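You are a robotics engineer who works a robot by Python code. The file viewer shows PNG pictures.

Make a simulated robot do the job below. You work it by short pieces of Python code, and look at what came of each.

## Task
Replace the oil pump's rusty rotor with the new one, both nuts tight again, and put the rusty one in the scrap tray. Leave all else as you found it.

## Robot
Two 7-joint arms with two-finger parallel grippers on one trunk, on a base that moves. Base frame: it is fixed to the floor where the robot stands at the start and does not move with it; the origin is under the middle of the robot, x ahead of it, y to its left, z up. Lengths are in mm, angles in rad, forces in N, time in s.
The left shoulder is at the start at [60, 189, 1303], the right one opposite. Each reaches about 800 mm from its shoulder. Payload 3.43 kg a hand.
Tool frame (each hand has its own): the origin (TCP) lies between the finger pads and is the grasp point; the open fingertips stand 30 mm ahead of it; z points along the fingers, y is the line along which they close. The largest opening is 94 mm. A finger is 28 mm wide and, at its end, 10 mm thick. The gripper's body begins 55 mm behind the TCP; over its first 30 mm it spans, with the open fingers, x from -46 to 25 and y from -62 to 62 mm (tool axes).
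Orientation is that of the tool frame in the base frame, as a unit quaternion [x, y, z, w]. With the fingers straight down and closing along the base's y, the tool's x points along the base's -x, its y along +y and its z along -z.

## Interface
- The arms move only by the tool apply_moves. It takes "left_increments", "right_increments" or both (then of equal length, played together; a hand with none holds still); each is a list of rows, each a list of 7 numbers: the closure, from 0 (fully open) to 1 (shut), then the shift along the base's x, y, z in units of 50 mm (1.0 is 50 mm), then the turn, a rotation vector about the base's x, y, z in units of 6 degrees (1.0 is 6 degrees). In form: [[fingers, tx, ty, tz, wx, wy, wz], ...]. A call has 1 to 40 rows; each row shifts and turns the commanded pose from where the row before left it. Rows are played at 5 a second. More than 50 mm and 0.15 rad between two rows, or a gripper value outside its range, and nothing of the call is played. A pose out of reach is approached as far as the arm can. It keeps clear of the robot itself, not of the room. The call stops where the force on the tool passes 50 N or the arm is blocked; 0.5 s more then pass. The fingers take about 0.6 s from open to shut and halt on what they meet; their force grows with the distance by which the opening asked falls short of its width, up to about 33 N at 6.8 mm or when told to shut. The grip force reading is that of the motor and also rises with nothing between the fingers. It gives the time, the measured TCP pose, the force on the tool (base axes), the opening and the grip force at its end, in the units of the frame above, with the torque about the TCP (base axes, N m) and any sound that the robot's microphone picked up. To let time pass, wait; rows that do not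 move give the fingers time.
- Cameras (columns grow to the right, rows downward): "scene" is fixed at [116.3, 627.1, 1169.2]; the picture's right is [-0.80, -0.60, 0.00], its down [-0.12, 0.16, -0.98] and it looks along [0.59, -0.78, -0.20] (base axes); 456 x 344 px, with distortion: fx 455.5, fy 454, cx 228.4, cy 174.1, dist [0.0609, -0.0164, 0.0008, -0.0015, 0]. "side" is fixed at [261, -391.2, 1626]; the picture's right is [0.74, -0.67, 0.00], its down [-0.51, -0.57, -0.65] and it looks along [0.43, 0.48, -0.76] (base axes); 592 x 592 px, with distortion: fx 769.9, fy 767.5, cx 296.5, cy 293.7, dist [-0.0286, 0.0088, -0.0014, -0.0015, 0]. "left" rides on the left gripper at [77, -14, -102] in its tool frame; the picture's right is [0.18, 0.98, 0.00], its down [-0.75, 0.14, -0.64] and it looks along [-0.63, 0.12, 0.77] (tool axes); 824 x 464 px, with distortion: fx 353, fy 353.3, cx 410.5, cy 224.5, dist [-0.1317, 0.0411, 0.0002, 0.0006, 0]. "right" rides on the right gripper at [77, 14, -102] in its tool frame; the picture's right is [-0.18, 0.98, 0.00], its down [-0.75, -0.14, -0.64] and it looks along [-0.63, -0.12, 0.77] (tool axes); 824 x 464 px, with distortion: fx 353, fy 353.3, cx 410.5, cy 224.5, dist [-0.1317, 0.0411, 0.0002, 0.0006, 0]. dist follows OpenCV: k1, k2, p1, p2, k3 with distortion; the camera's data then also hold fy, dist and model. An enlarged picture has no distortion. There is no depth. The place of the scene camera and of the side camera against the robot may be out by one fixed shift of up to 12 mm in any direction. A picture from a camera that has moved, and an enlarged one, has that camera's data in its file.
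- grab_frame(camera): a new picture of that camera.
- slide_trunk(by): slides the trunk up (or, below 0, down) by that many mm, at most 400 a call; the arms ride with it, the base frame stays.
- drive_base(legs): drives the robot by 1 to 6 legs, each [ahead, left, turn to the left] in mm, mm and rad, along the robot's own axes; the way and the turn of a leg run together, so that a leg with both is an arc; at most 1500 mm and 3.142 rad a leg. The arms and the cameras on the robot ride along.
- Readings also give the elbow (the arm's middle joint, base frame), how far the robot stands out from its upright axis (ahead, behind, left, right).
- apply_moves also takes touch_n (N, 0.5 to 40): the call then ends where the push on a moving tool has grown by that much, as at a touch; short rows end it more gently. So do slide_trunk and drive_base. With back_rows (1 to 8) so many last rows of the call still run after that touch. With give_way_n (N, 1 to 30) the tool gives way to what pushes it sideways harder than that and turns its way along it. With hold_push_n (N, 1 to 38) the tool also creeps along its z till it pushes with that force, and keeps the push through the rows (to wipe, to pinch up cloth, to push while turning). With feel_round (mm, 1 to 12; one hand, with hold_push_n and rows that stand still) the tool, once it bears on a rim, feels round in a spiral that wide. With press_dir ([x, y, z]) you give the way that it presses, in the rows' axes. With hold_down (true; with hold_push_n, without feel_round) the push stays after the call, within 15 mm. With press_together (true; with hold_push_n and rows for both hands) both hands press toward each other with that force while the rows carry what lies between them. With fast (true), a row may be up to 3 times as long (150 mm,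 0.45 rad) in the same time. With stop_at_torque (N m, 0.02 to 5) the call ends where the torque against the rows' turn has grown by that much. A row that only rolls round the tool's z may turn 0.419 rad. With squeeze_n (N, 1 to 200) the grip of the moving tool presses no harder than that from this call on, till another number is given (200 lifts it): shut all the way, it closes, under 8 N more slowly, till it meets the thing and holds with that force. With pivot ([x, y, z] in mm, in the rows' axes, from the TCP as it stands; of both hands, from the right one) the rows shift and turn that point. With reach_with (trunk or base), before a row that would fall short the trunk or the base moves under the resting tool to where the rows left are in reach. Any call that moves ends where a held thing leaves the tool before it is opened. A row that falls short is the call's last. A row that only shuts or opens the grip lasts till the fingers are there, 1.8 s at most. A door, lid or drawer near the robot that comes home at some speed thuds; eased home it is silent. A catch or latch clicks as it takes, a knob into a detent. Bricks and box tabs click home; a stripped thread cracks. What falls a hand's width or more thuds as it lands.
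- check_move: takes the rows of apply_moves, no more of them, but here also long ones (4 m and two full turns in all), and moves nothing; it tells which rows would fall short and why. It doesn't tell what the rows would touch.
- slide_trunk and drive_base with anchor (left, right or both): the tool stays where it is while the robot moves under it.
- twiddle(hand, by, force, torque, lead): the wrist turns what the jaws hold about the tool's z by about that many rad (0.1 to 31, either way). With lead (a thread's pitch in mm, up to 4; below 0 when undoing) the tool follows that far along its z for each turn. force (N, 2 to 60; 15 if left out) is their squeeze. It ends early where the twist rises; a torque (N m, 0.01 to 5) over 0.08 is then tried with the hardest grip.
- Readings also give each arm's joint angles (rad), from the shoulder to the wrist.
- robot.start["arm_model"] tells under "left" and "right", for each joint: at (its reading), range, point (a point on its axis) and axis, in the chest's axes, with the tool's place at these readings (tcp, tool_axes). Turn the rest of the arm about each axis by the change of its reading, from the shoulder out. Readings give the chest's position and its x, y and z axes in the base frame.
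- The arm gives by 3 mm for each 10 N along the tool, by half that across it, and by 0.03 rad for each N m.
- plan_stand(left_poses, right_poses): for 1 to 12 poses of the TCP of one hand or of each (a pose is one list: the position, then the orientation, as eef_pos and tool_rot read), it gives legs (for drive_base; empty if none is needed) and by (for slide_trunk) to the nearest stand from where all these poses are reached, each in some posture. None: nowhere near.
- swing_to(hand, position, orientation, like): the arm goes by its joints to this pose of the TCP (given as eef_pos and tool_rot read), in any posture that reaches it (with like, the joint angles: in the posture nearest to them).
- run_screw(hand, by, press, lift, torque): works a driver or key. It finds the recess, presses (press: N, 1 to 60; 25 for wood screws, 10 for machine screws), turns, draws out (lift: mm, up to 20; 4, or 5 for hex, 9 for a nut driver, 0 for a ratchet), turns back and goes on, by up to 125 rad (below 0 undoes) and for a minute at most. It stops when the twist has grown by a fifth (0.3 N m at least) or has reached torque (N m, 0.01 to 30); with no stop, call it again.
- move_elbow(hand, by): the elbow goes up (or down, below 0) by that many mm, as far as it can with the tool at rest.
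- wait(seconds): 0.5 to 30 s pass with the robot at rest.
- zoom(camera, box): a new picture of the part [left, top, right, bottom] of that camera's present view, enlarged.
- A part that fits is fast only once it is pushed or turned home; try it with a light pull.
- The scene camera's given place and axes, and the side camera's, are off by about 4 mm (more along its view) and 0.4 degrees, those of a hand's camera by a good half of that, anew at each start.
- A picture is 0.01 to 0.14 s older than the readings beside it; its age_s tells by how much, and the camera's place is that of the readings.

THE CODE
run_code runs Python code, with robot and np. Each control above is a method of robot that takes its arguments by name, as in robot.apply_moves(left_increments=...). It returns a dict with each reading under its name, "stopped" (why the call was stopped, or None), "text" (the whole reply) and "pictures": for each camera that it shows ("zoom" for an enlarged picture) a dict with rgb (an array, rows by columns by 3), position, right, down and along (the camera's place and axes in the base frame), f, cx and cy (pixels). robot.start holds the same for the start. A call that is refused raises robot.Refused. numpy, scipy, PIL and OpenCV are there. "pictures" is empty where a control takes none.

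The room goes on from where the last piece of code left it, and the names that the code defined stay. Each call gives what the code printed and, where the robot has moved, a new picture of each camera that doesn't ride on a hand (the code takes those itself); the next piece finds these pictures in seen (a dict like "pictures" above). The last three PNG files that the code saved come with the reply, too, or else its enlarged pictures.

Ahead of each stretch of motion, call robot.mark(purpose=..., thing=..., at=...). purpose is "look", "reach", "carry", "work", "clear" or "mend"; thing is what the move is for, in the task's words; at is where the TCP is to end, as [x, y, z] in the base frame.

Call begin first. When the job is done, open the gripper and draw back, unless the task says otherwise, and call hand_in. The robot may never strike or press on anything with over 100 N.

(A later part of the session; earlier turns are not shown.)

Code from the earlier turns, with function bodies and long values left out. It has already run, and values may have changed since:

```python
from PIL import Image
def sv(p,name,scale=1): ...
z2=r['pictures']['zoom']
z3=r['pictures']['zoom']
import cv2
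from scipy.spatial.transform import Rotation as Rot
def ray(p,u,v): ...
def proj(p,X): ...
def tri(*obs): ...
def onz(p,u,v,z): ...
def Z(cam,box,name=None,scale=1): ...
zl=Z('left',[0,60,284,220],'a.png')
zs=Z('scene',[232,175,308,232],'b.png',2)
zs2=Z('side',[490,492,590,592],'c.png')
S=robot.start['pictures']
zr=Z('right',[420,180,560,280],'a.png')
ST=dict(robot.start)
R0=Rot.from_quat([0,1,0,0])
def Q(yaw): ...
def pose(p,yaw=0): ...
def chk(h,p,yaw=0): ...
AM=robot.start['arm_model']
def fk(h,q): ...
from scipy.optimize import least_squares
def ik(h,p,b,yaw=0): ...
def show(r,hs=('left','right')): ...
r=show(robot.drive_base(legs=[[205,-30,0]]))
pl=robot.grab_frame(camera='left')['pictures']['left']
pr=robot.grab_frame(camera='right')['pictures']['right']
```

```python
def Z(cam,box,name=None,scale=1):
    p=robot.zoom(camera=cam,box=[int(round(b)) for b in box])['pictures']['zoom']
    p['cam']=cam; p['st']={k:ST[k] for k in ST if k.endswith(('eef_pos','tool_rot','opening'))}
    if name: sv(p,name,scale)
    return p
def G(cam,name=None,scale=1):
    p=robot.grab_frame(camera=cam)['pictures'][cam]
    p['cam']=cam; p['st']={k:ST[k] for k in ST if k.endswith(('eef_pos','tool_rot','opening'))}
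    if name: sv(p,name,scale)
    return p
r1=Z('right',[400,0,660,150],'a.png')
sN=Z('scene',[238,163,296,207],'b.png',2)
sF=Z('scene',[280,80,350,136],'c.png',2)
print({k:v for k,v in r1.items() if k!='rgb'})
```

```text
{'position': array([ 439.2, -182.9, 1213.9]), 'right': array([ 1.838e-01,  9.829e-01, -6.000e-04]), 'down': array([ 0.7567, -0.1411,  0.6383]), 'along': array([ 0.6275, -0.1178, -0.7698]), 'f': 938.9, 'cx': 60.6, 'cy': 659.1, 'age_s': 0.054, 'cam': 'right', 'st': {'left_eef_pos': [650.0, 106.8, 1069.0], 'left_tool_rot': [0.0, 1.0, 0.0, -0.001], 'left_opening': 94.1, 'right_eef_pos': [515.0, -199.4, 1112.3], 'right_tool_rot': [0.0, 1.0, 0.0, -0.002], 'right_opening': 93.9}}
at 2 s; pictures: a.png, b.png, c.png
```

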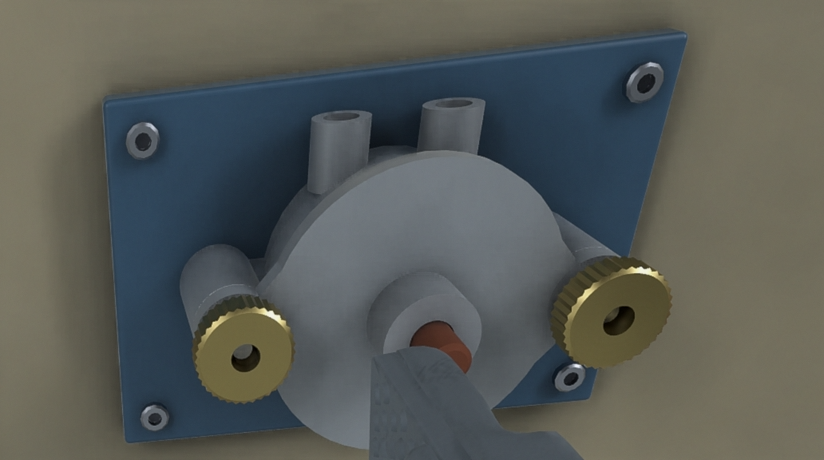

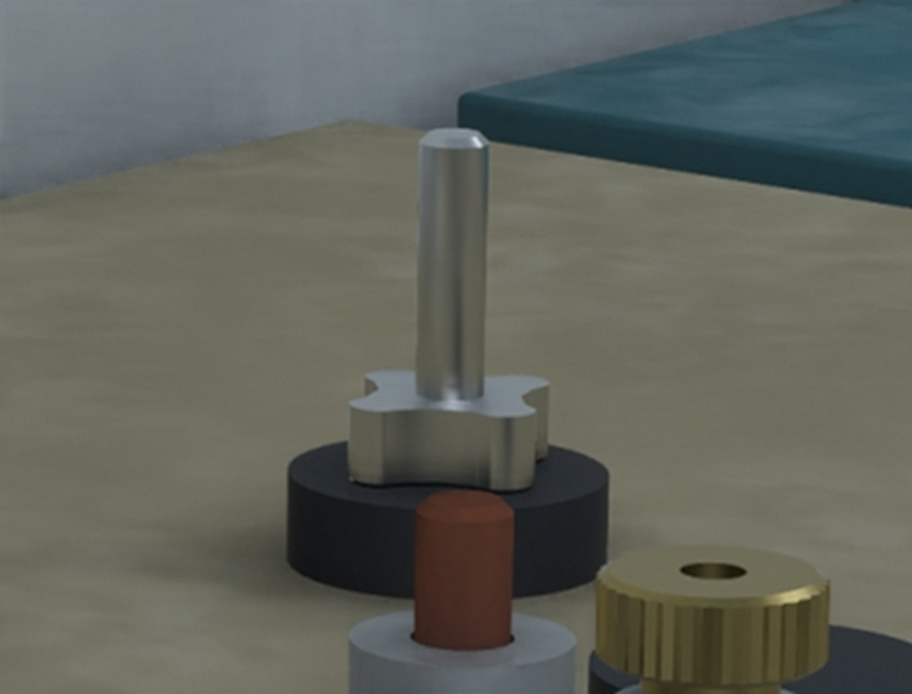

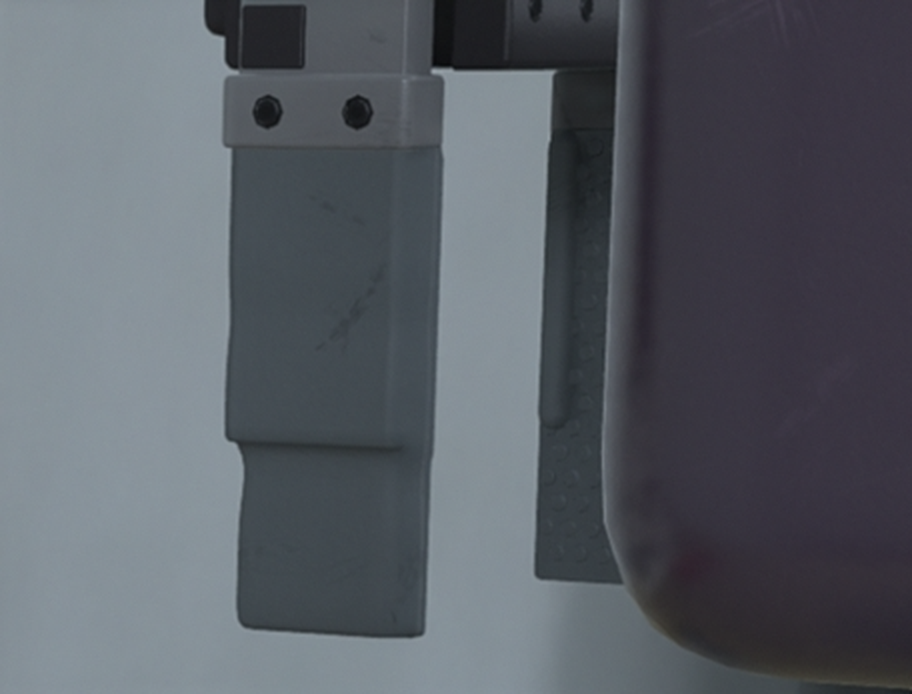

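```python
OBS=[]  # (name, pic, u, v, sigma_px)
def add(p,sig=1.0,scale=1,**pts):
    for k,(u,v) in pts.items(): OBS.append((k,p,(u+.5)/scale-.5,(v+.5)/scale-.5,sig))
for p,c in [(z2,'side'),(zl,'left'),(zs,'scene'),(z3,'scene'),(zr,'right'),(zs2,'side')]: p['cam']=c
add(z2,nutL=(200,111),nutR=(382.5,312),shaft=(290,180),sp=(69,222),sm=(313,516),fp=(256,103),fm=(507,372))
add(zl,nutL=(539,413),nutR=(160,338),shaft=(314,410),sp=(687,214),sm=(184,93))
add(zs,scale=2,nutL=(214,425),nutR=(617,294),shaft=(427,241))
add(z3,sp=(219,269.5),sm=(355,209),fp=(104,234))
add(zr,sm=(175,183))
add(r1,nutR=(245.5,357.5),nutL=(619,320),sm=(142.5,141.5),sp=(647,82),fm=(154,419),fp=(571,378))
def adj(p,c,e=np.zeros(6)):
    A=np.array([p['right'],p['down'],p['along']]).T
    U,_,Vt=np.linalg.svd(A);A=U@Vt
    q=dict(p); q['position']=np.array(p['position'])+A@(c[:3]+e[:3])
    B=A@Rot.from_rotvec(c[3:]+e[3:]).as_matrix()
    q['right'],q['down'],q['along']=B.T
    return q
CAMS=['left','right','scene','side']; CAL={c:np.zeros(6) for c in CAMS}; PT={}; PRI=[]
def key(p): return (p['cam'],)+tuple(np.round(p['position'],1))
def BA(verbose=True):
    names=sorted({o[0] for o in OBS}); names=[n for n in names if len({key(o[1]) for o in OBS if o[0]==n})>1]
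    ob=[o for o in OBS if o[0] in names]
    ks=sorted({key(o[1]) for o in ob if o[1]['cam'] in('left','right')})
    X0=np.array([tri(*[(o[1],o[2],o[3]) for o in ob if o[0]==n])[0] for n in names])
    n=len(names)
    sg=np.array([[2,2,2.5,.004,.004,.004]]*2+[[6,6,8,.007,.007,.007]]*2); se=np.array([.4,.4,.4,.0015,.0015,.0015])
    def un(x): return x[:3*n].reshape(n,3),x[3*n:3*n+24].reshape(4,6)*sg,x[3*n+24:].reshape(-1,6)*se
    def f(x):
        X,C,E=un(x); r=[]; cache={}
        for nm,p,u,v,s in ob:
            if id(p) not in cache: cache[id(p)]=adj(p,C[CAMS.index(p['cam'])],E[ks.index(key(p))] if key(p) in ks else np.zeros(6))
            r+=list((proj(cache[id(p)],X[names.index(nm)])[0]-[u,v])/s)
        D=dict(zip(names,X)); CC=dict(zip(CAMS,C))
        for g in PRI: r+=list(np.atleast_1d(g(D,CC)))
        return np.r_[r,x[3*n:]]
    s=least_squares(f,np.r_[X0.ravel(),np.zeros(24+6*len(ks))])
    X,C,E=un(s.x); cov=np.linalg.inv(s.jac.T@s.jac); sd=np.sqrt(np.diag(cov))[:3*n].reshape(n,3)
    PT.update(zip(names,X)); CAL.update(zip(CAMS,C))
    global EPS; EPS=dict(zip(ks,E))
    if verbose:
        print('cost',round(2*s.cost,1),'n',2*len(ob),'max',np.abs(s.fun).max().round(1))
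        for nm,x,d in zip(names,X,sd): print(nm,x.round(1),d.round(1))
        for c in CAMS: print(c,CAL[c][:3].round(1),np.degrees(CAL[c][3:]).round(2))
def A_(p): return adj(p,CAL[p['cam']],EPS.get(key(p),np.zeros(6)))
PRI.append(lambda D,C:[(D['nutL'][2]-D['nutR'][2])/.2]+[(D[k][2]-D['sp'][2])/.2 for k in('sm','fp','fm')])
BA()
GR={'left':0.0,'right':0.0}
def cl(op): return float(np.clip(1-op/94,0,1))
def plan(h,wps,rot=None,op=None,v=200,n=None,w=60,grip_span=(0,1),rot_span=(0,1),rnd=25):
    # smooth path through waypoints (corners rounded), eased at both ends
    P=np.array([ST[h+'_eef_pos']]+[list(p) for p in wps],float); pts=[P[0]]
    for i in range(1,len(P)-1):
        a=P[i-1]-P[i];b=P[i+1]-P[i];la=np.linalg.norm(a);lb=np.linalg.norm(b)
        A=P[i]+a/la*min(rnd,la*.5);B=P[i]+b/lb*min(rnd,lb*.5)
        for t in np.linspace(0,1,12): pts.append((1-t)**2*A+2*t*(1-t)*P[i]+t*t*B)
    pts.append(P[-1]);pts=np.array(pts);s=np.r_[0,np.cumsum(np.linalg.norm(np.diff(pts,axis=0),axis=1))]
    Ra=Rot.from_quat(ST[h+'_tool_rot']); rv=np.zeros(3) if rot is None else (rot*Ra.inv()).as_rotvec(degrees=True)
    if n is None: n=int(max(2,np.ceil(max(1.57*s[-1]/v,1.57*np.linalg.norm(rv)/min(w,40)/(rot_span[1]-rot_span[0]))*5)))
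    t=np.arange(n+1)/n; e=(1-np.cos(np.pi*t))/2
    X=np.array([np.interp(e*s[-1],s,pts[:,k]) for k in range(3)]).T
    er=(1-np.cos(np.pi*np.clip((t-rot_span[0])/(rot_span[1]-rot_span[0]),0,1)))/2
    g1=GR[h] if op is None else cl(op); g=GR[h]+(g1-GR[h])*np.clip((t-grip_span[0])/(grip_span[1]-grip_span[0]),0,1)
    return [[float(np.clip(g[i+1],0,1)),*map(float,(X[i+1]-X[i])/50),*map(float,rv*(er[i+1]-er[i])/6)] for i in range(n)]
def run(left=None,right=None,**kw):
    a={};n=max(len(left or []),len(right or []))
    for h,rows in(('left',left),('right',right)):
        if rows: a[h+'_increments']=rows+[[rows[-1][0],0,0,0,0,0,0]]*(n-len(rows))
    r=robot.apply_moves(**a,**kw)
    for h,rows in(('left',left),('right',right)):
        if rows: GR[h]=rows[-1][0]
    return show(r,[h for h,x in(('left',left),('right',right)) if x])
tg=[PT['nutR'][0],PT['nutR'][1],995]
robot.mark(purpose='reach',thing='right nut of the oil pump',at=[float(tg[0]),float(tg[1]),949])
run(right=plan('right',[tg],Q(0),op=52))
r2=Z('right',[240,20,720,290],'a.png',1.5); G('right','b.png')
```

```text
cost 14.1 n 50 max 1.1
fm [ 606.7 -177.4  875.5] [2.1 1.8 2.4]
fp [619.3 -22.2 875.5] [2.2 1.7 2.4]
nutL [569.7 -42.1 940.3] [1.9 1.6 2.2]
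nutR [ 560.8 -149.4  940.3] [1.9 1.7 2.2]
shaft [565.1 -95.6 959.1] [1.9 1.6 2.1]
sm [ 511.2 -169.3  875.4] [1.9 1.7 2.4]
sp [523.9 -14.1 875.5] [1.9 1.6 2.4]
left [-0.3 -1.7 -2.1] [ 0.15 -0.01 -0.05]
right [0.5 1.7 2.8] [-0.1  -0.06  0.09]
scene [-0.4 -1.8 -3.3] [ 0.3   0.3  -0.05]
side [-5.9 -1.6  0.4] [ 0.03 -0.15 -0.04]
t: 4.3 | right_eef_pos: [559.6, -148.6, 995.9] | right_tool_rot: [0.001, 1.0, 0.0, -0.001] | right_ft_force: [0.0, 0.2, -0.4] | right_wrist_torque: [-0.03, 0.01, 0.01] | right_opening: 52.0 | right_grasp_force: 0.0 | right_joint angles: [-0.237, 0.487, 0.724, 1.819, 0.0, 0.11, 0.241] | right joints allow a turn about the tool's z of: [2.793, -6.109] | robot x, y, heading: [206.6, -29.9, -0.004] | chest position: [209.2, -29.0, 1304.1]
at 4 s; pictures: scene, side, a.png, b.png
```

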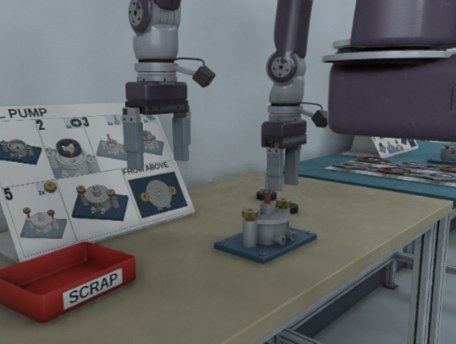

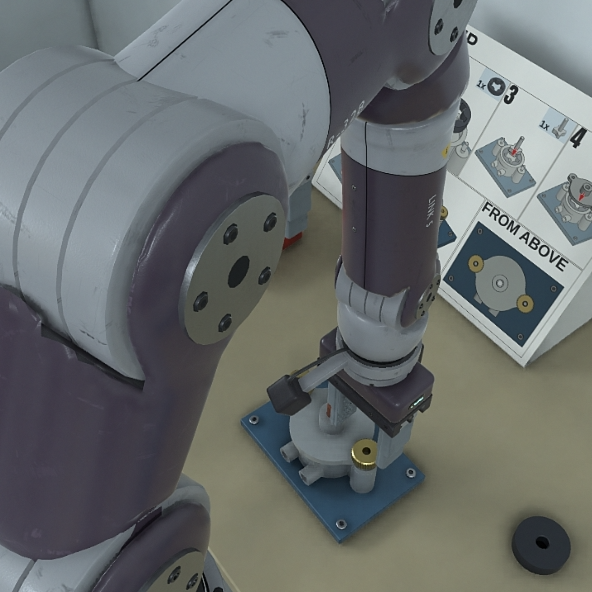

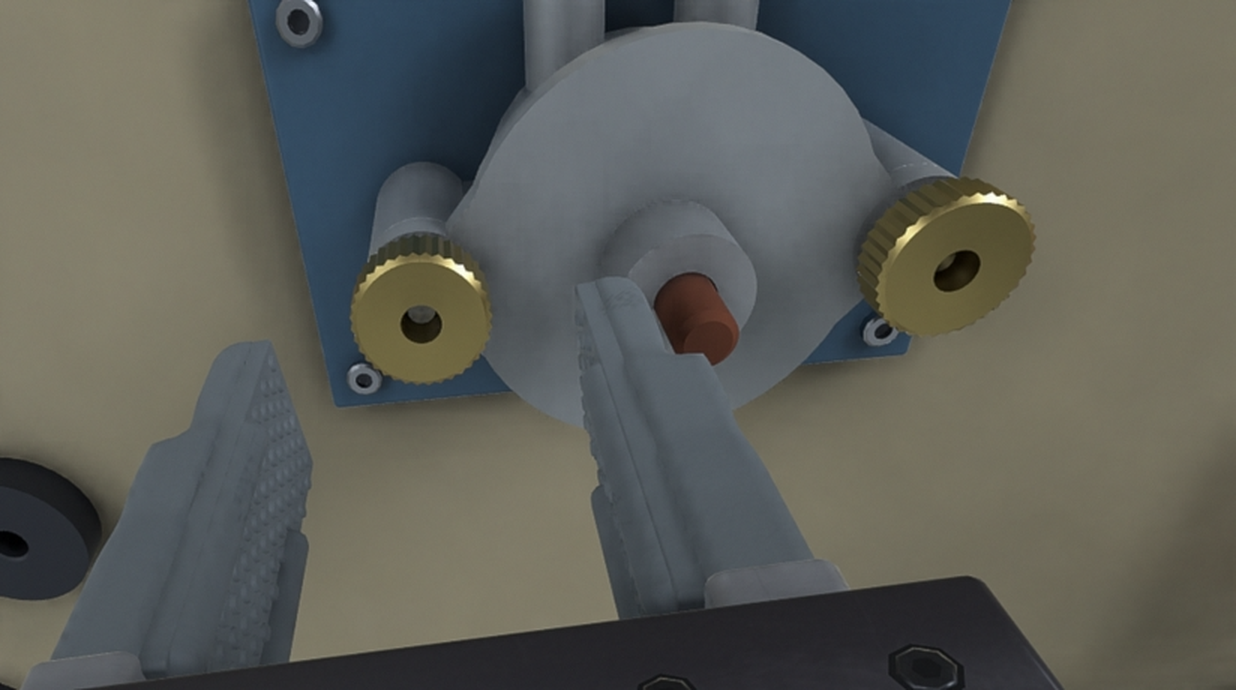

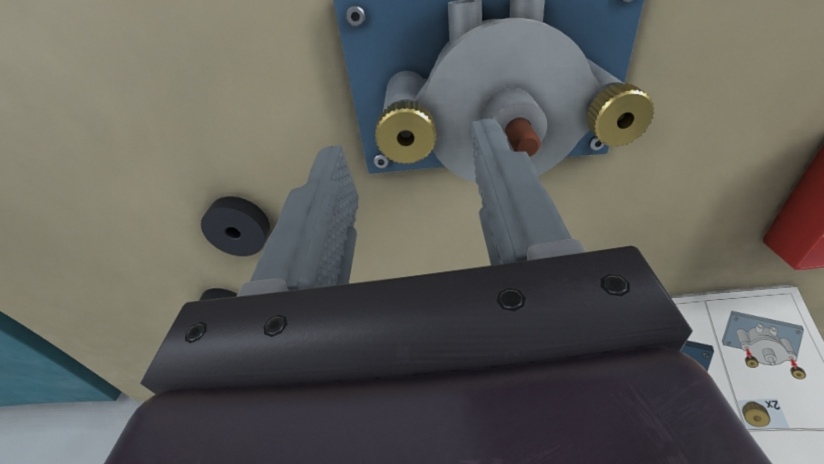

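```python
add(r2,scale=1.5,nutR=(421.5,324),nutL=(957,271),shaft=(712,343),sm=(299,21),fm=(364,380),fp=(880.5,332))
BA()
def T2W(h,X,st=None):
    st=st or ST
    return Rot.from_quat(st[h+'_tool_rot']).apply(X)+np.array(st[h+'_eef_pos'])
def over(p,lines,name,scale=2,cal=True):
    q=A_(p) if cal else p
    im=cv2.resize(p['rgb'],None,fx=scale,fy=scale,interpolation=cv2.INTER_CUBIC)
    for L in lines:
        uv=(proj(q,np.array(L))+.5)*scale-.5
        if len(uv)==1: cv2.drawMarker(im,tuple(int(round(x)) for x in uv[0]),(255,0,0),cv2.MARKER_CROSS,10,1)
        else: cv2.polylines(im,[np.round(uv*16).astype(np.int32)],False,(0,255,0),1,cv2.LINE_AA,4)
    Image.fromarray(im).save(name)
def circ(c,r,n=60): t=np.linspace(0,2*np.pi,n); return np.array(c)+r*np.c_[np.cos(t),np.sin(t),0*t]
def fing(h,st=None):
    st=st or ST;o=st[h+'_opening']/2
    return [T2W(h,[[14,s*o,30],[14,s*(o+10),30],[-14,s*(o+10),30],[-14,s*o,30],[14,s*o,30],[14,s*o,0],[-14,s*o,0],[-14,s*o,30]],st) for s in(1,-1)]
s2=Z('scene',[235,155,325,223]); d2=Z('side',[305,370,425,490])
L=fing('right')+[circ(PT['nutR'],15)]
over(s2,L,'a.png');over(d2,L,'b.png',1.5);over(r2,L,'c.png',1.5)
```

```text
cost 21.5 n 62 max 1.5
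fm [ 606.7 -177.1  875.8] [1.9 1.7 2.2]
fp [619.5 -22.2 875.7] [1.9 1.6 2.2]
nutL [569.7 -41.9 940.6] [1.8 1.5 2. ]
nutR [ 560.7 -149.2  940.5] [1.8 1.6 2. ]
shaft [565.1 -95.1 959.6] [1.8 1.5 1.9]
sm [ 511.1 -169.1  875.7] [1.8 1.6 2.2]
sp [524.  -13.9 875.7] [1.8 1.5 2.2]
left [-0.2 -1.4 -2.1] [ 0.16 -0.02 -0.04]
right [0.1 1.6 3.1] [-0.12  0.05  0.12]
scene [-0.6 -2.1 -3.7] [ 0.3   0.3  -0.04]
side [-7.6 -2.3  0.6] [-0.   -0.04 -0.05]
at 4 s; pictures: a.png, b.png, c.png
```

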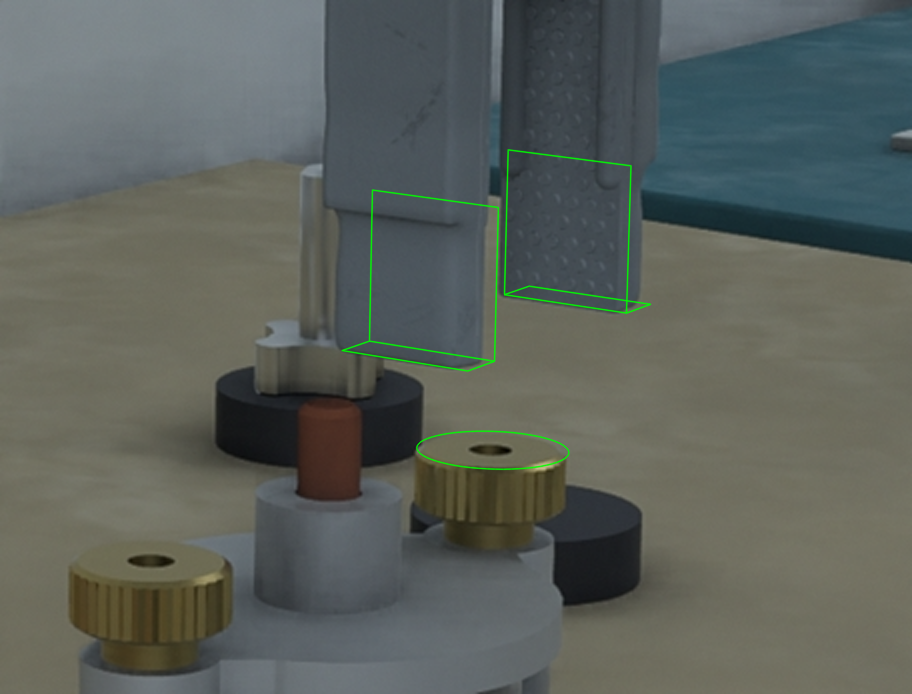

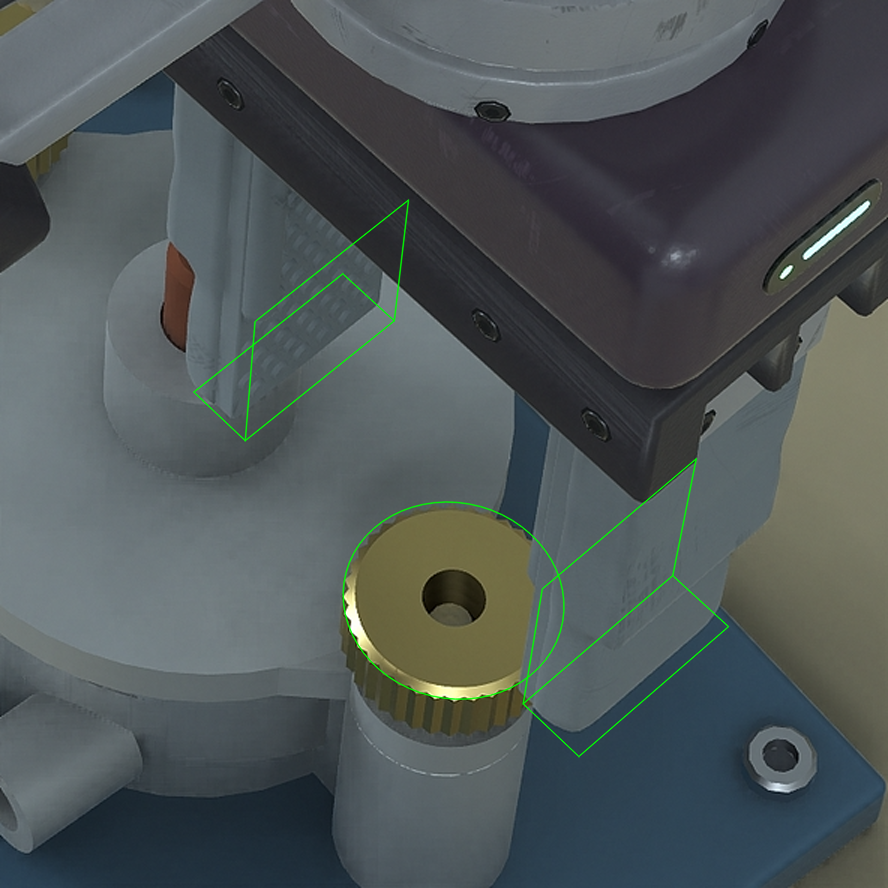

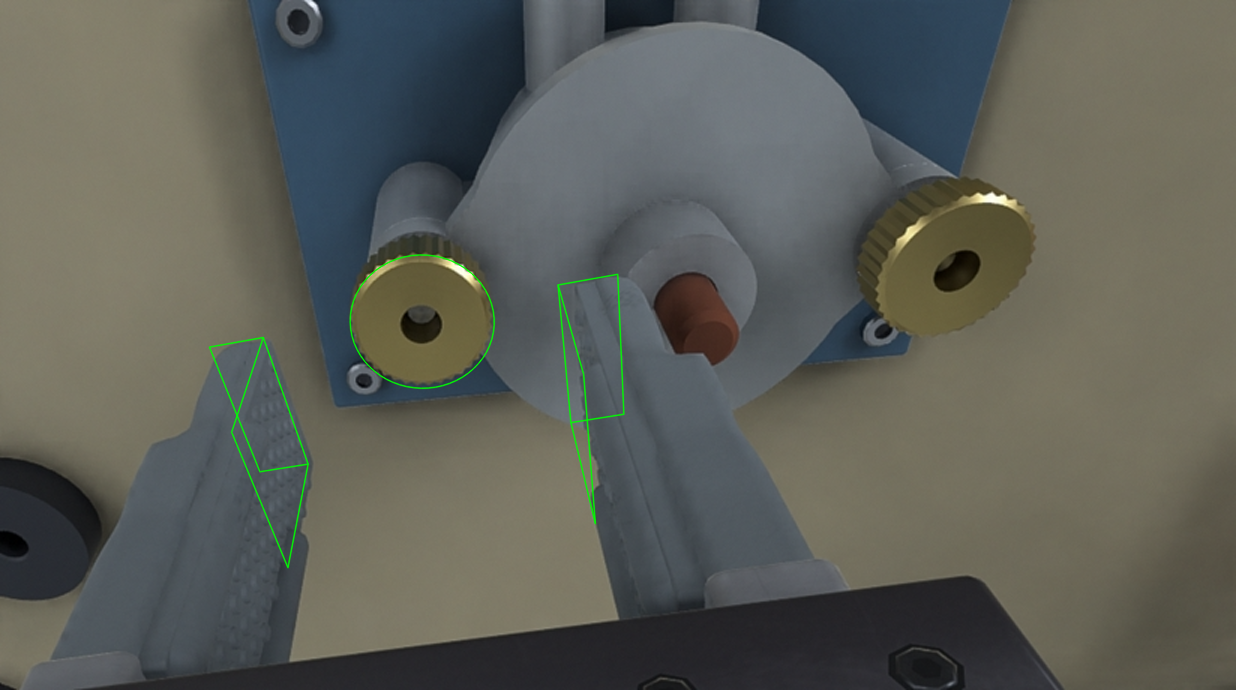

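```python
TOBS=[] # (pic, hand, fn(extra)->tool point, u,v,sig)
def addT(p,h,fn,u,v,sig,scale=1): TOBS.append((p,h,fn,(u+.5)/scale-.5,(v+.5)/scale-.5,sig))
EX0=np.array([25,20,40,-70, 14,0,30.]); EXS=np.array([5,10,10,15, .5,.5,.5])
def tip(sx,sy,o): return lambda e:[sx*e[4],sy*(o/2+e[5]),e[6]]
def scr(i): return lambda e:[e[0],[-e[2],-e[1],e[1],e[2]][i],e[3]]
for c in CAMS: S[c]['cam']=c; S[c]['st']={k:robot.start[k] for k in robot.start if k.endswith(('eef_pos','tool_rot','opening'))}
addT(s2,'right',tip(-1,-1,52),500,296,2,2);addT(s2,'right',tip(1,1,52),484,363,2,2)
addT(d2,'right',tip(1,1,52),237,421,2.5,1.5);addT(d2,'right',tip(-1,1,52),381,303,2.5,1.5)
addT(r2,'right',tip(1,-1,52),271,340,2,1.5);addT(r2,'right',tip(-1,-1,52),313,463,2,1.5);addT(r2,'right',tip(1,1,52),575,284,2,1.5)
for i,(u,v) in enumerate([(227,299.5),(324,313),(544,336),(620,342)]): addT(S['left'],'left',scr(i),u,v,1)
for i,(u,v) in enumerate([(196,332),(275,325),(511,299),(615,285)]): addT(S['right'],'right',scr(i),u,v,1)
addT(S['left'],'left',tip(1,-1,94.1),303,125,1.2);addT(S['left'],'left',tip(1,1,94.1),528,164,1.2);addT(S['left'],'left',tip(-1,1,94.1),506,212,1.2)
addT(S['right'],'right',tip(1,-1,93.9),294,154,1.2);addT(S['right'],'right',tip(-1,-1,93.9),315.5,204,1.2);addT(S['right'],'right',tip(1,1,93.9),524.5,113,1.2)
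def BA(verbose=True):
    names=sorted({o[0] for o in OBS}); names=[n for n in names if len({key(o[1]) for o in OBS if o[0]==n})>1]
    ob=[o for o in OBS if o[0] in names]
    ks=sorted({key(o[1]) for o in ob if o[1]['cam'] in('left','right')})
    X0=np.array([tri(*[(o[1],o[2],o[3]) for o in ob if o[0]==n])[0] for n in names])
    n=len(names);m=len(EX0)
    sg=np.array([[2,2,2.5,.004,.004,.004]]*2+[[6,6,8,.007,.007,.007]]*2); se=np.array([.4,.4,.4,.0015,.0015,.0015])
    def un(x): return x[:3*n].reshape(n,3),x[3*n:3*n+24].reshape(4,6)*sg,EX0+EXS*x[3*n+24:3*n+24+m],x[3*n+24+m:].reshape(-1,6)*se
    def f(x):
        X,C,ex,E=un(x); r=[]; cache={}
        for nm,p,u,v,s in ob:
            if id(p) not in cache: cache[id(p)]=adj(p,C[CAMS.index(p['cam'])],E[ks.index(key(p))] if key(p) in ks else np.zeros(6))
            r+=list((proj(cache[id(p)],X[names.index(nm)])[0]-[u,v])/s)
        cache={}
        for p,h,fn,u,v,s in TOBS:
            if id(p) not in cache: cache[id(p)]=adj(p,C[CAMS.index(p['cam'])])
            r+=list((proj(cache[id(p)],T2W(h,fn(ex),p['st']))[0]-[u,v])/s)
        D=dict(zip(names,X)); CC=dict(zip(CAMS,C))
        for g in PRI: r+=list(np.atleast_1d(g(D,CC)))
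        return np.r_[r,x[3*n:]]
    s=least_squares(f,np.r_[X0.ravel(),np.zeros(24+m+6*len(ks))])
    X,C,ex,E=un(s.x); cov=np.linalg.inv(s.jac.T@s.jac); sd=np.sqrt(np.diag(cov))[:3*n].reshape(n,3)
    PT.update(zip(names,X)); CAL.update(zip(CAMS,C))
    global EPS,RES; EPS=dict(zip(ks,E)); RES=s.fun
    if verbose:
        print('cost',round(2*s.cost,1),'n',2*len(ob)+2*len(TOBS),'max',np.abs(s.fun).max().round(1),np.abs(s.fun).argmax(),'ex',ex.round(1))
        for nm,x,d in zip(names,X,sd): print(nm,x.round(1),d.round(1))
        for c in CAMS: print(c,CAL[c][:3].round(1),np.degrees(CAL[c][3:]).round(2))
BA()
print(RES[62:62+2*len(TOBS)].round(1))
L=fing('right')+[circ(PT['nutR'],15),circ(PT['nutR']-[0,0,12],15),circ(PT['nutR']-[0,0,18],9)]
over(s2,L,'a.png');over(d2,L,'b.png',1.5);over(r2,L,'c.png',1.5)
```

```text
cost 35.2 n 104 max 1.8 19 ex [ 23.8  21.6  39.5 -63.6  13.7   0.7  29.9]
fm [ 606.  -179.3  875.9] [0.6 0.5 0.8]
fp [618.8 -24.3 875.9] [0.6 0.5 0.8]
nutL [569.  -43.9 940.6] [0.4 0.4 0.7]
nutR [ 560.1 -151.4  940.6] [0.4 0.3 0.7]
shaft [564.4 -97.1 959.5] [0.4 0.3 0.7]
sm [ 510.4 -171.3  875.8] [0.5 0.4 0.8]
sp [523.2 -16.  875.9] [0.5 0.4 0.8]
left [-1.1 -3.3 -1.3] [ 0.11 -0.21 -0.12]
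right [-2.2  1.9  2.5] [-0.08  0.05  0.1 ]
scene [ 0.5 -2.2 -2. ] [ 0.31  0.34 -0.11]
side [-6.8 -0.5 -1.5] [ 0.02 -0.04 -0.07]
[-0.1 -0.2 -0.4 -0.1 -0.3  0.1  0.   0.6  0.8 -0.3  1.  -0.4 -0.1  0.5
 -0.  -0.  -0.  -0.2  0.1  0.  -0.5 -0.1 -0.4 -0.1  0.1  0.3 -0.   0.3
 -0.1 -0.2  0.3  0.1  0.3 -0.4  0.5  0.4 -0.5 -0.4  0.1  0.5 -0.1  0.2]
at 4 s; pictures: a.png, b.png, c.png
```

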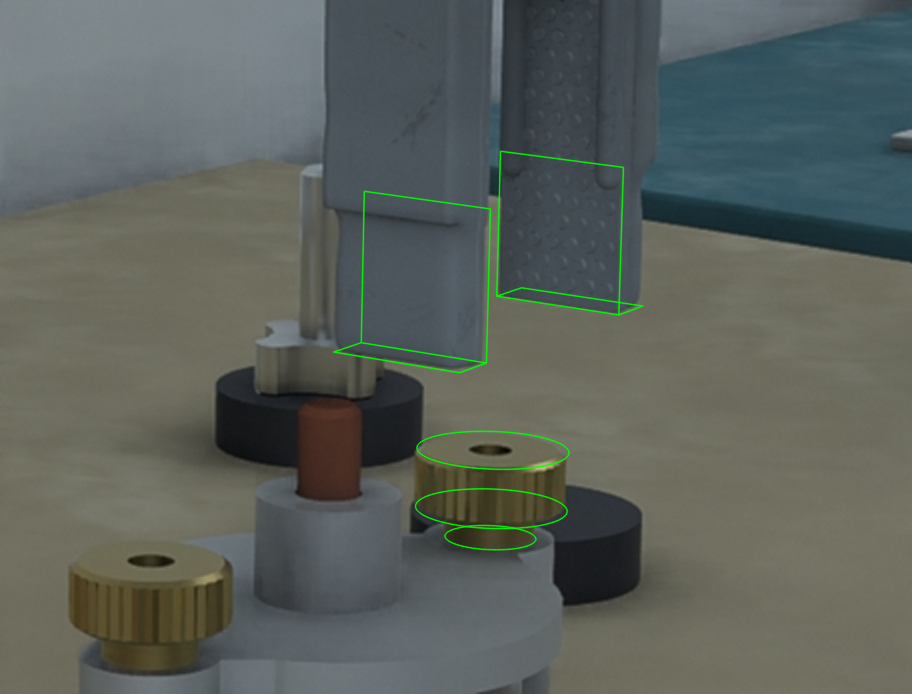

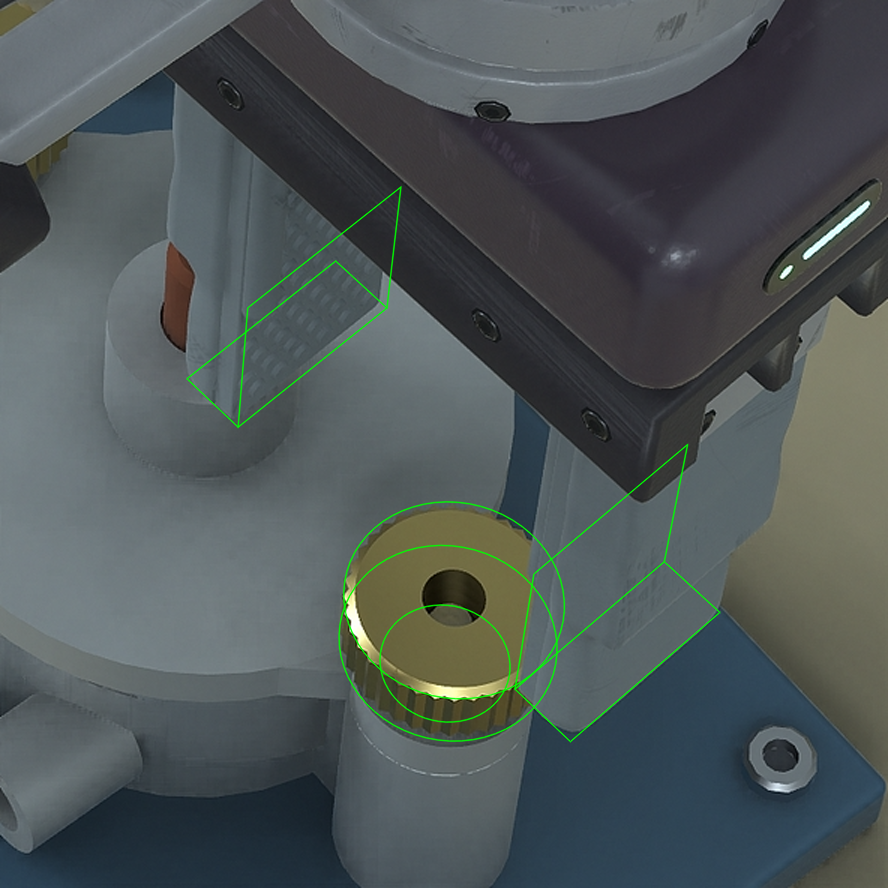

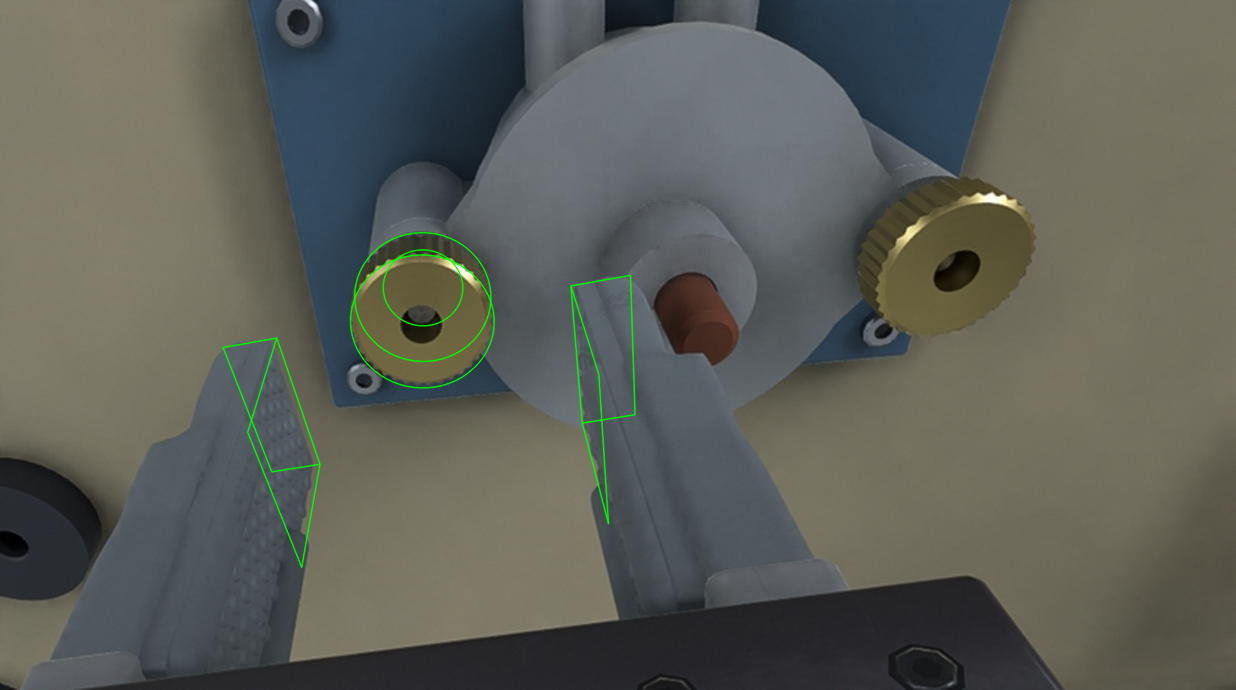

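```python
NR=PT['nutR'].copy(); NL=PT['nutL'].copy(); SH=PT['shaft'].copy()
ZG=956.0
robot.mark(purpose='reach',thing='right nut of the oil pump',at=[float(NR[0]),float(NR[1]),ZG])
run(right=plan('right',[[NR[0],NR[1],ZG]],Q(0),op=42,v=80))
r3=Z('right',[260,70,600,262])
over(r3,fing('right')+[circ(NR,15)],'a.png',1.5)
s3=Z('scene',[235,165,325,233],'b.png',2)
```

```text
t: 5.5 | right_eef_pos: [557.9, -151.8, 956.1] | right_tool_rot: [-0.003, 1.0, -0.001, 0.003] | right_ft_force: [0.3, -0.6, -0.2] | right_wrist_torque: [-0.02, 0.03, 0.03] | right_opening: 42.0 | right_grasp_force: 0.1 | right_joint angles: [-0.227, 0.595, 0.787, 1.717, -0.08, 0.035, 0.302] | right joints allow a turn about the tool's z of: [5.585, -5.934] | robot x, y, heading: [206.6, -29.9, -0.004] | chest position: [209.2, -29.0, 1304.1]
at 5 s; pictures: scene, side, a.png, b.png
```

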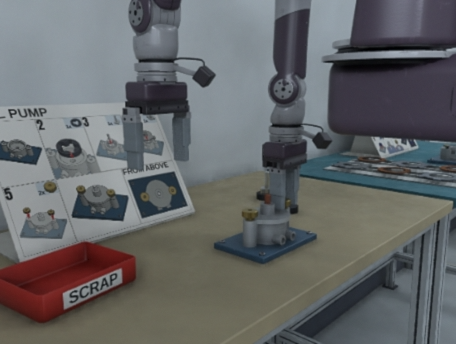

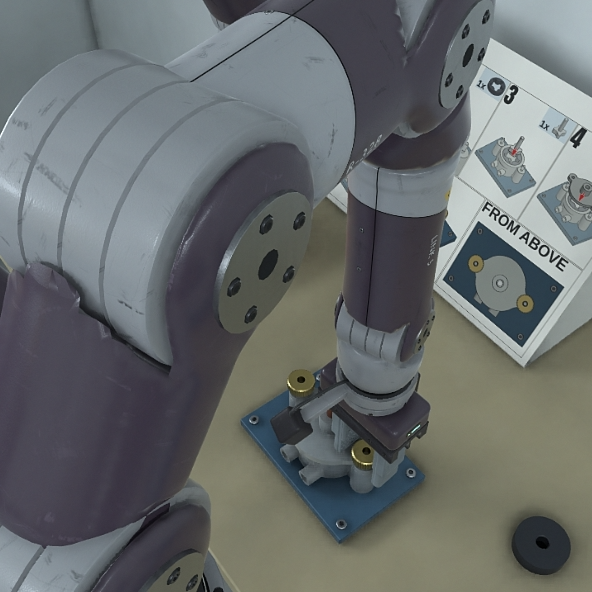

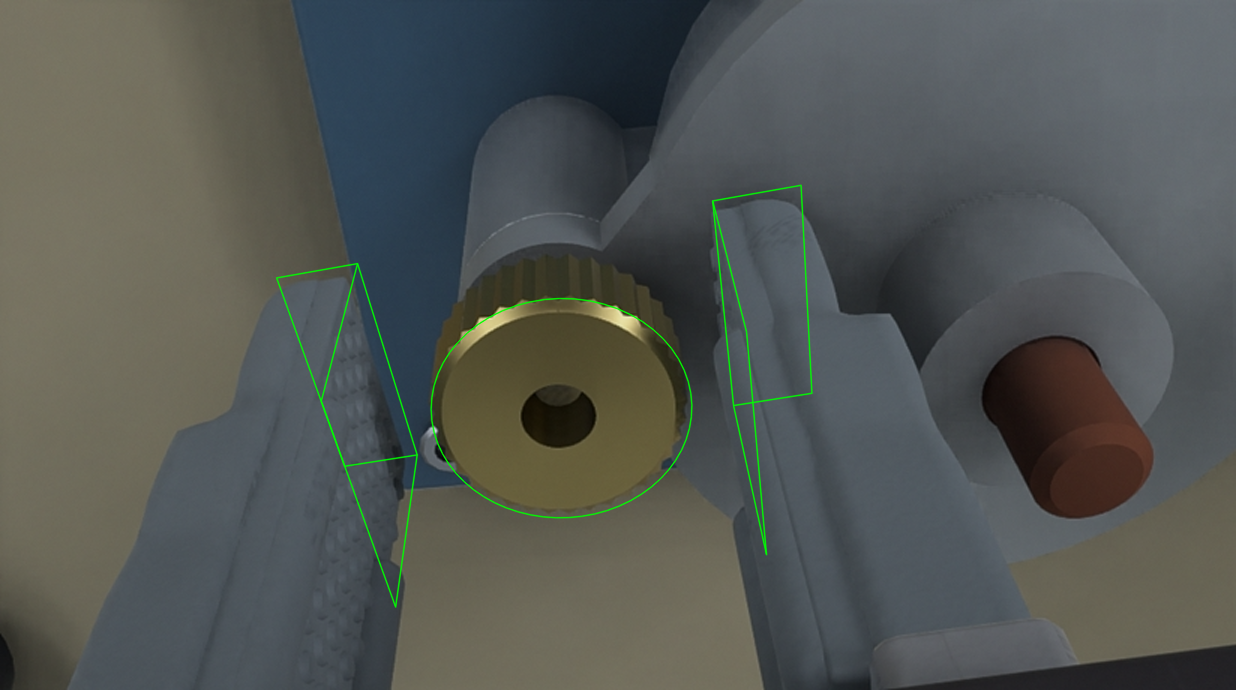

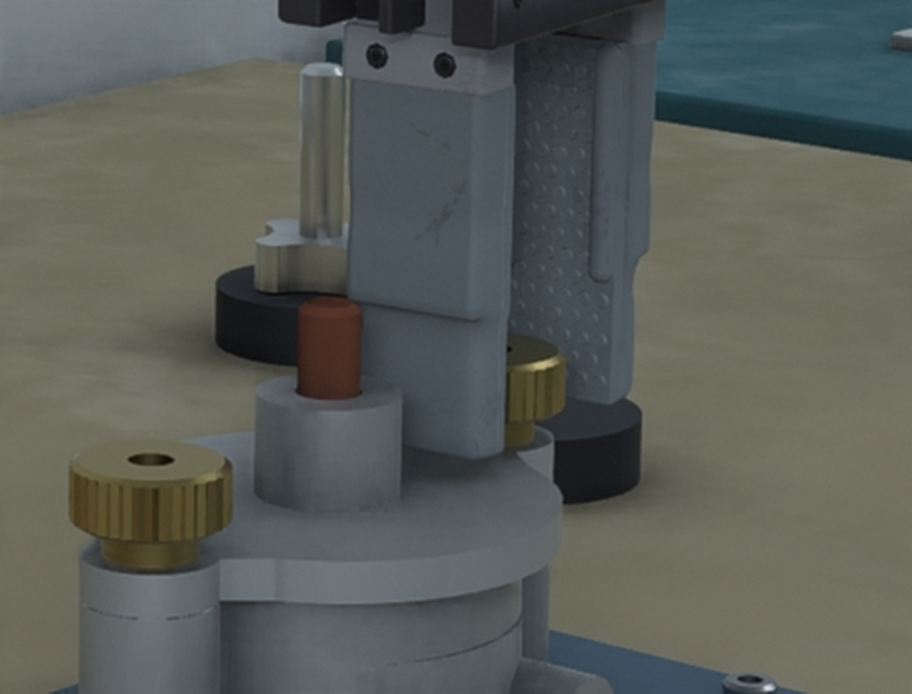

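```python
add(r3,scale=1.5,nutR=(558.5,416),shaft=(1096,479))
run(right=plan('right',[[NR[0]+.2,NR[1],ZG]],Q(0),op=36,n=2))
```

```text
t: 6.3 | right_eef_pos: [562.6, -150.3, 956.3] | right_tool_rot: [0.001, 1.0, 0.004, -0.001] | right_ft_force: [0.4, -0.2, -0.5] | right_wrist_torque: [-0.01, 0.0, -0.03] | right_opening: 36.2 | right_grasp_force: 0.1 | right_joint angles: [-0.223, 0.574, 0.824, 1.674, 0.073, 0.068, 0.15] | right joints allow a turn about the tool's z of: [5.585, -6.109] | robot x, y, heading: [206.6, -29.9, -0.004] | chest position: [207.4, -29.6, 1302.0]
at 6 s; pictures: scene, side
```

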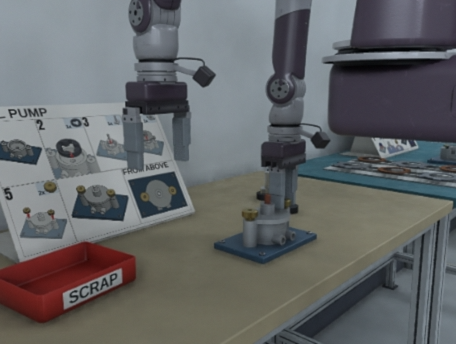

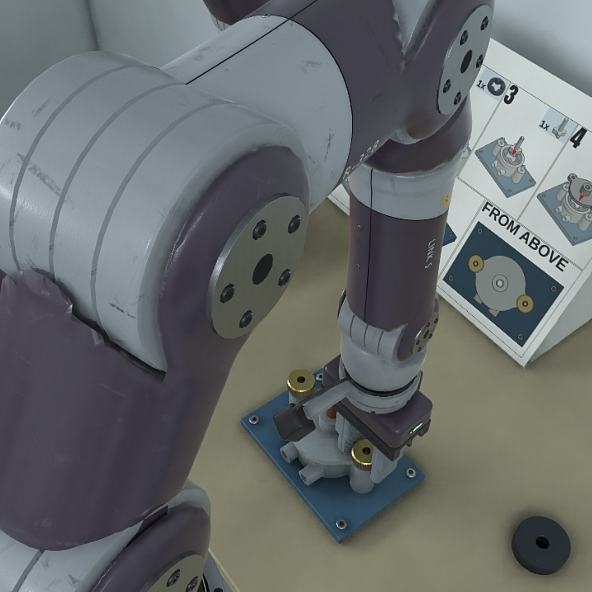

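```python
CT={'left':(np.array([77,-14,-102.]),np.array([[.1839,.9829,0],[-.7536,.141,-.642],[-.631,.1181,.7667]]).T),
    'right':(np.array([77,14,-102.]),np.array([[-.1839,.9829,0],[-.7536,-.141,-.642],[-.631,-.1181,.7667]]).T)}
def tool_from(p):
    c,A=CT[p['cam']]; B=np.array([p['right'],p['down'],p['along']]).T
    R=Rot.from_matrix(B@np.linalg.inv(A)); return np.array(p['position'])-R.apply(c),R
r4=Z('right',[260,70,600,262])
for p in (S['left'],S['right'],r1,r2,r3,r4):
    x,R=tool_from(p); h=p['cam']
    print(h,x.round(1),(R*R0.inv()).as_rotvec().round(4),p['st'][h+'_eef_pos'],(Rot.from_quat(p['st'][h+'_tool_rot'])*R0.inv()).as_rotvec().round(4))
over(r4,fing('right')+[circ(NR,15),[NR]],'a.png',1.5)
```

```text
left [ 444.   136.3 1069.9] [ 0.0012 -0.0013 -0.    ] [442.8, 136.2, 1068.8] [0. 0. 0.]
right [ 307.5 -166.7 1112. ] [-0.0002  0.001   0.0001] [307.1, -169.0, 1112.7] [0. 0. 0.]
right [ 515.7 -196.9 1111.5] [0.0003 0.0048 0.0001] [515.0, -199.4, 1112.3] [0.    0.004 0.   ]
right [ 559.  -146.6  996.7] [ 0.      0.0001 -0.0033] [559.6, -148.6, 995.9] [ 0.     0.002 -0.002]
right [ 559.  -150.5  955.7] [-0.0033 -0.005   0.0065] [557.9, -151.8, 956.1] [-0.002 -0.006  0.006]
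right [ 562.1 -148.8  956.4] [ 0.0062  0.0021 -0.0007] [562.6, -150.3, 956.3] [ 0.008  0.002 -0.002]
at 6 s; pictures: a.png
```

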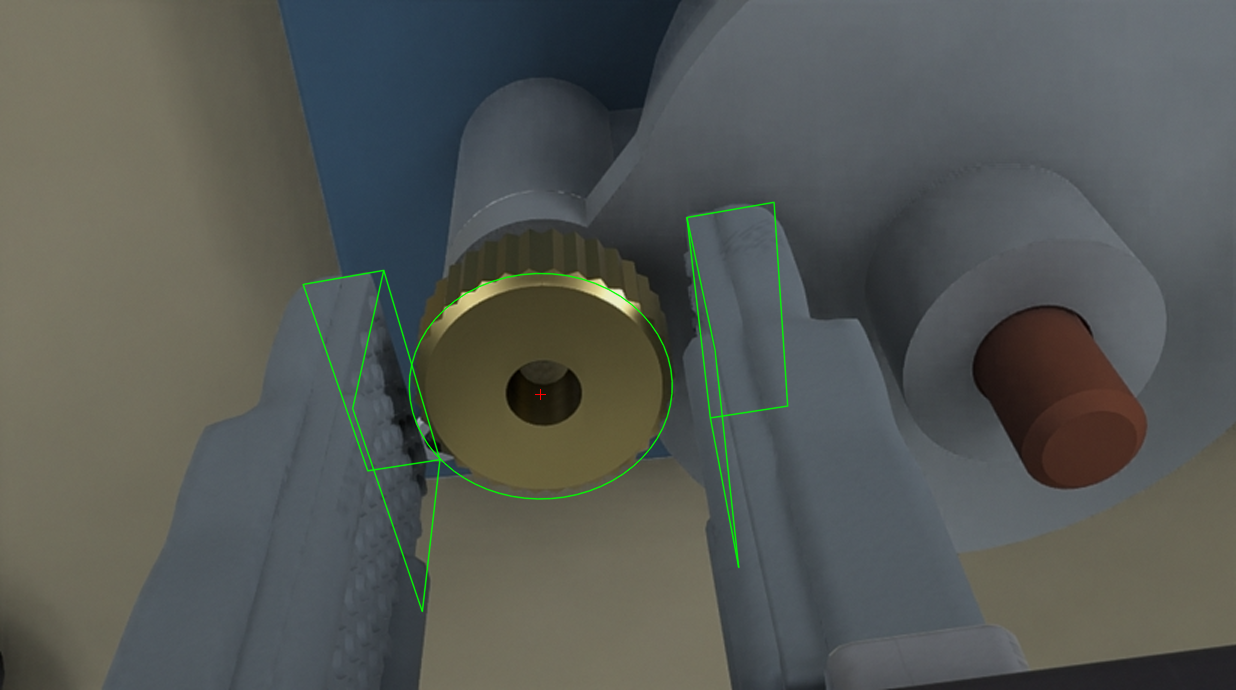

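```python
DIF={'left':[],'right':[]}
def note(p,st):
    x,R=tool_from(p);h=p['cam'];DIF[h].append(R.inv().apply(np.array(st[h+'_eef_pos'])-x))
pl['cam']='left'
for p in (S['left'],S['right'],r1,r2,r3,r4): note(p,p['st'])
for p in (r1,r2,r3,r4): print(p['st']['left_eef_pos'],tool_from(pl)[0].round(1))
note(pl,r1['st'])
def OFF(h): return np.mean(DIF[h],axis=0)
def true_pose(p):
    x,R=tool_from(p); return x+R.apply(OFF(p['cam'])),R
def fixst(p,src):
    x,R=true_pose(src);h=src['cam'];p['st']=dict(p['st']);p['st'][h+'_eef_pos']=list(x);p['st'][h+'_tool_rot']=list(R.as_quat())
LAST={}
def sync(h,rec=True):
    p=G(h)
    if rec: note(p,ST)
    x,R=true_pose(p); ST[h+'_eef_pos']=list(map(float,x)); ST[h+'_tool_rot']=list(map(float,R.as_quat())); LAST[h]=p
    zz=R.apply([0,0,1]); yy=R.apply([0,1,0])
    print(h,'tcp',x.round(1),'z-dir',zz[:2].round(4),'yaw',round(np.degrees(np.arctan2(-yy[0],yy[1])),1))
sync('right',False); sync('left')
for p,src in[(s2,r2),(d2,r2),(r2,r2),(S['left'],S['left']),(S['right'],S['right'])]: fixst(p,src)
add(r4,scale=1.5,nutR=(544,393),shaft=(1090,449))
BA(); print(OFF('left'),OFF('right'))
NR=PT['nutR'].copy(); NL=PT['nutL'].copy(); SH=PT['shaft'].copy()
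def after(r,hs):
    show(r,hs)
    for h in ('left','right'):
        if h in hs: sync(h)
        else:
            p=G(h);x,R=true_pose(p); ST[h+'_eef_pos']=list(map(float,x)); ST[h+'_tool_rot']=list(map(float,R.as_quat()))
    return r
def run(left=None,right=None,**kw):
    a={};n=max(len(left or []),len(right or []))
    for h,rows in(('left',left),('right',right)):
        if rows: a[h+'_increments']=rows+[[rows[-1][0],0,0,0,0,0,0]]*(n-len(rows))
    r=robot.apply_moves(**a,**kw)
    for h,rows in(('left',left),('right',right)):
        if rows: GR[h]=rows[-1][0]
    return after(r,[h for h,x in(('left',left),('right',right)) if x])
rows=plan('right',[[NR[0],NR[1],ZG]],Q(0),n=2)
rows[1][0]=1.0
run(right=rows+[[1.0,0,0,0,0,0,0]]*2)
```

```text
[650.0, 106.8, 1069.0] [ 651.5  106.3 1068.9]
[648.3, 106.8, 1068.8] [ 651.5  106.3 1068.9]
[648.3, 106.7, 1068.8] [ 651.5  106.3 1068.9]
[648.4, 106.7, 1068.8] [ 651.5  106.3 1068.9]
right tcp [ 561.8 -150.7  956.5] z-dir [-0.0021  0.0062] yaw -0.0
left tcp [ 648.5  106.4 1069.1] z-dir [-0.0022 -0.0009] yaw -0.1
cost 38.6 n 112 max 2.0 19 ex [ 24.5  21.6  39.4 -64.4  13.7   0.8  30. ]
fm [ 605.5 -178.9  876.5] [0.6 0.4 0.8]
fp [618.3 -24.  876.5] [0.6 0.5 0.8]
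nutL [568.5 -43.7 941.2] [0.4 0.3 0.7]
nutR [ 559.5 -151.   941.3] [0.4 0.3 0.7]
shaft [564.1 -97.  960.2] [0.4 0.3 0.7]
sm [ 510.  -170.9  876.5] [0.4 0.4 0.8]
sp [522.8 -15.6 876.5] [0.5 0.4 0.8]
left [-0.6 -3.1 -2.5] [ 0.05 -0.2  -0.09]
right [-1.9  1.8  2. ] [-0.08  0.05  0.09]
scene [ 0.3 -2.5 -3.2] [ 0.33  0.37 -0.08]
side [-7.2 -0.7 -1.4] [ 0.03 -0.04 -0.03]
[1.40332524 0.33786507 0.69687697] [ 0.2272849  -1.92141194 -0.19460017]
t: 7.1 | right_eef_pos: [561.2, -151.4, 955.2] | right_tool_rot: [0.0, 1.0, 0.001, 0.002] | right_ft_force: [4.1, 0.0, 2.2] | right_mean force: [2.4, 0.31, 2.17] | right_wrist_torque: [0.13, 0.04, 0.03] | right_opening: 28.8 | right_grasp_force: 33.0 | right_joint angles: [-0.229, 0.578, 0.812, 1.693, -0.016, 0.052, 0.244] | right joints allow a turn about the tool's z of: [2.618, -6.109] | robot x, y, heading: [206.6, -29.9, -0.004] | chest position: [207.9, -29.6, 1302.0]
right tcp [ 560.5 -152.1  957. ] z-dir [ 0.0037 -0.0013] yaw -0.1
at 7 s; pictures: scene, side
```

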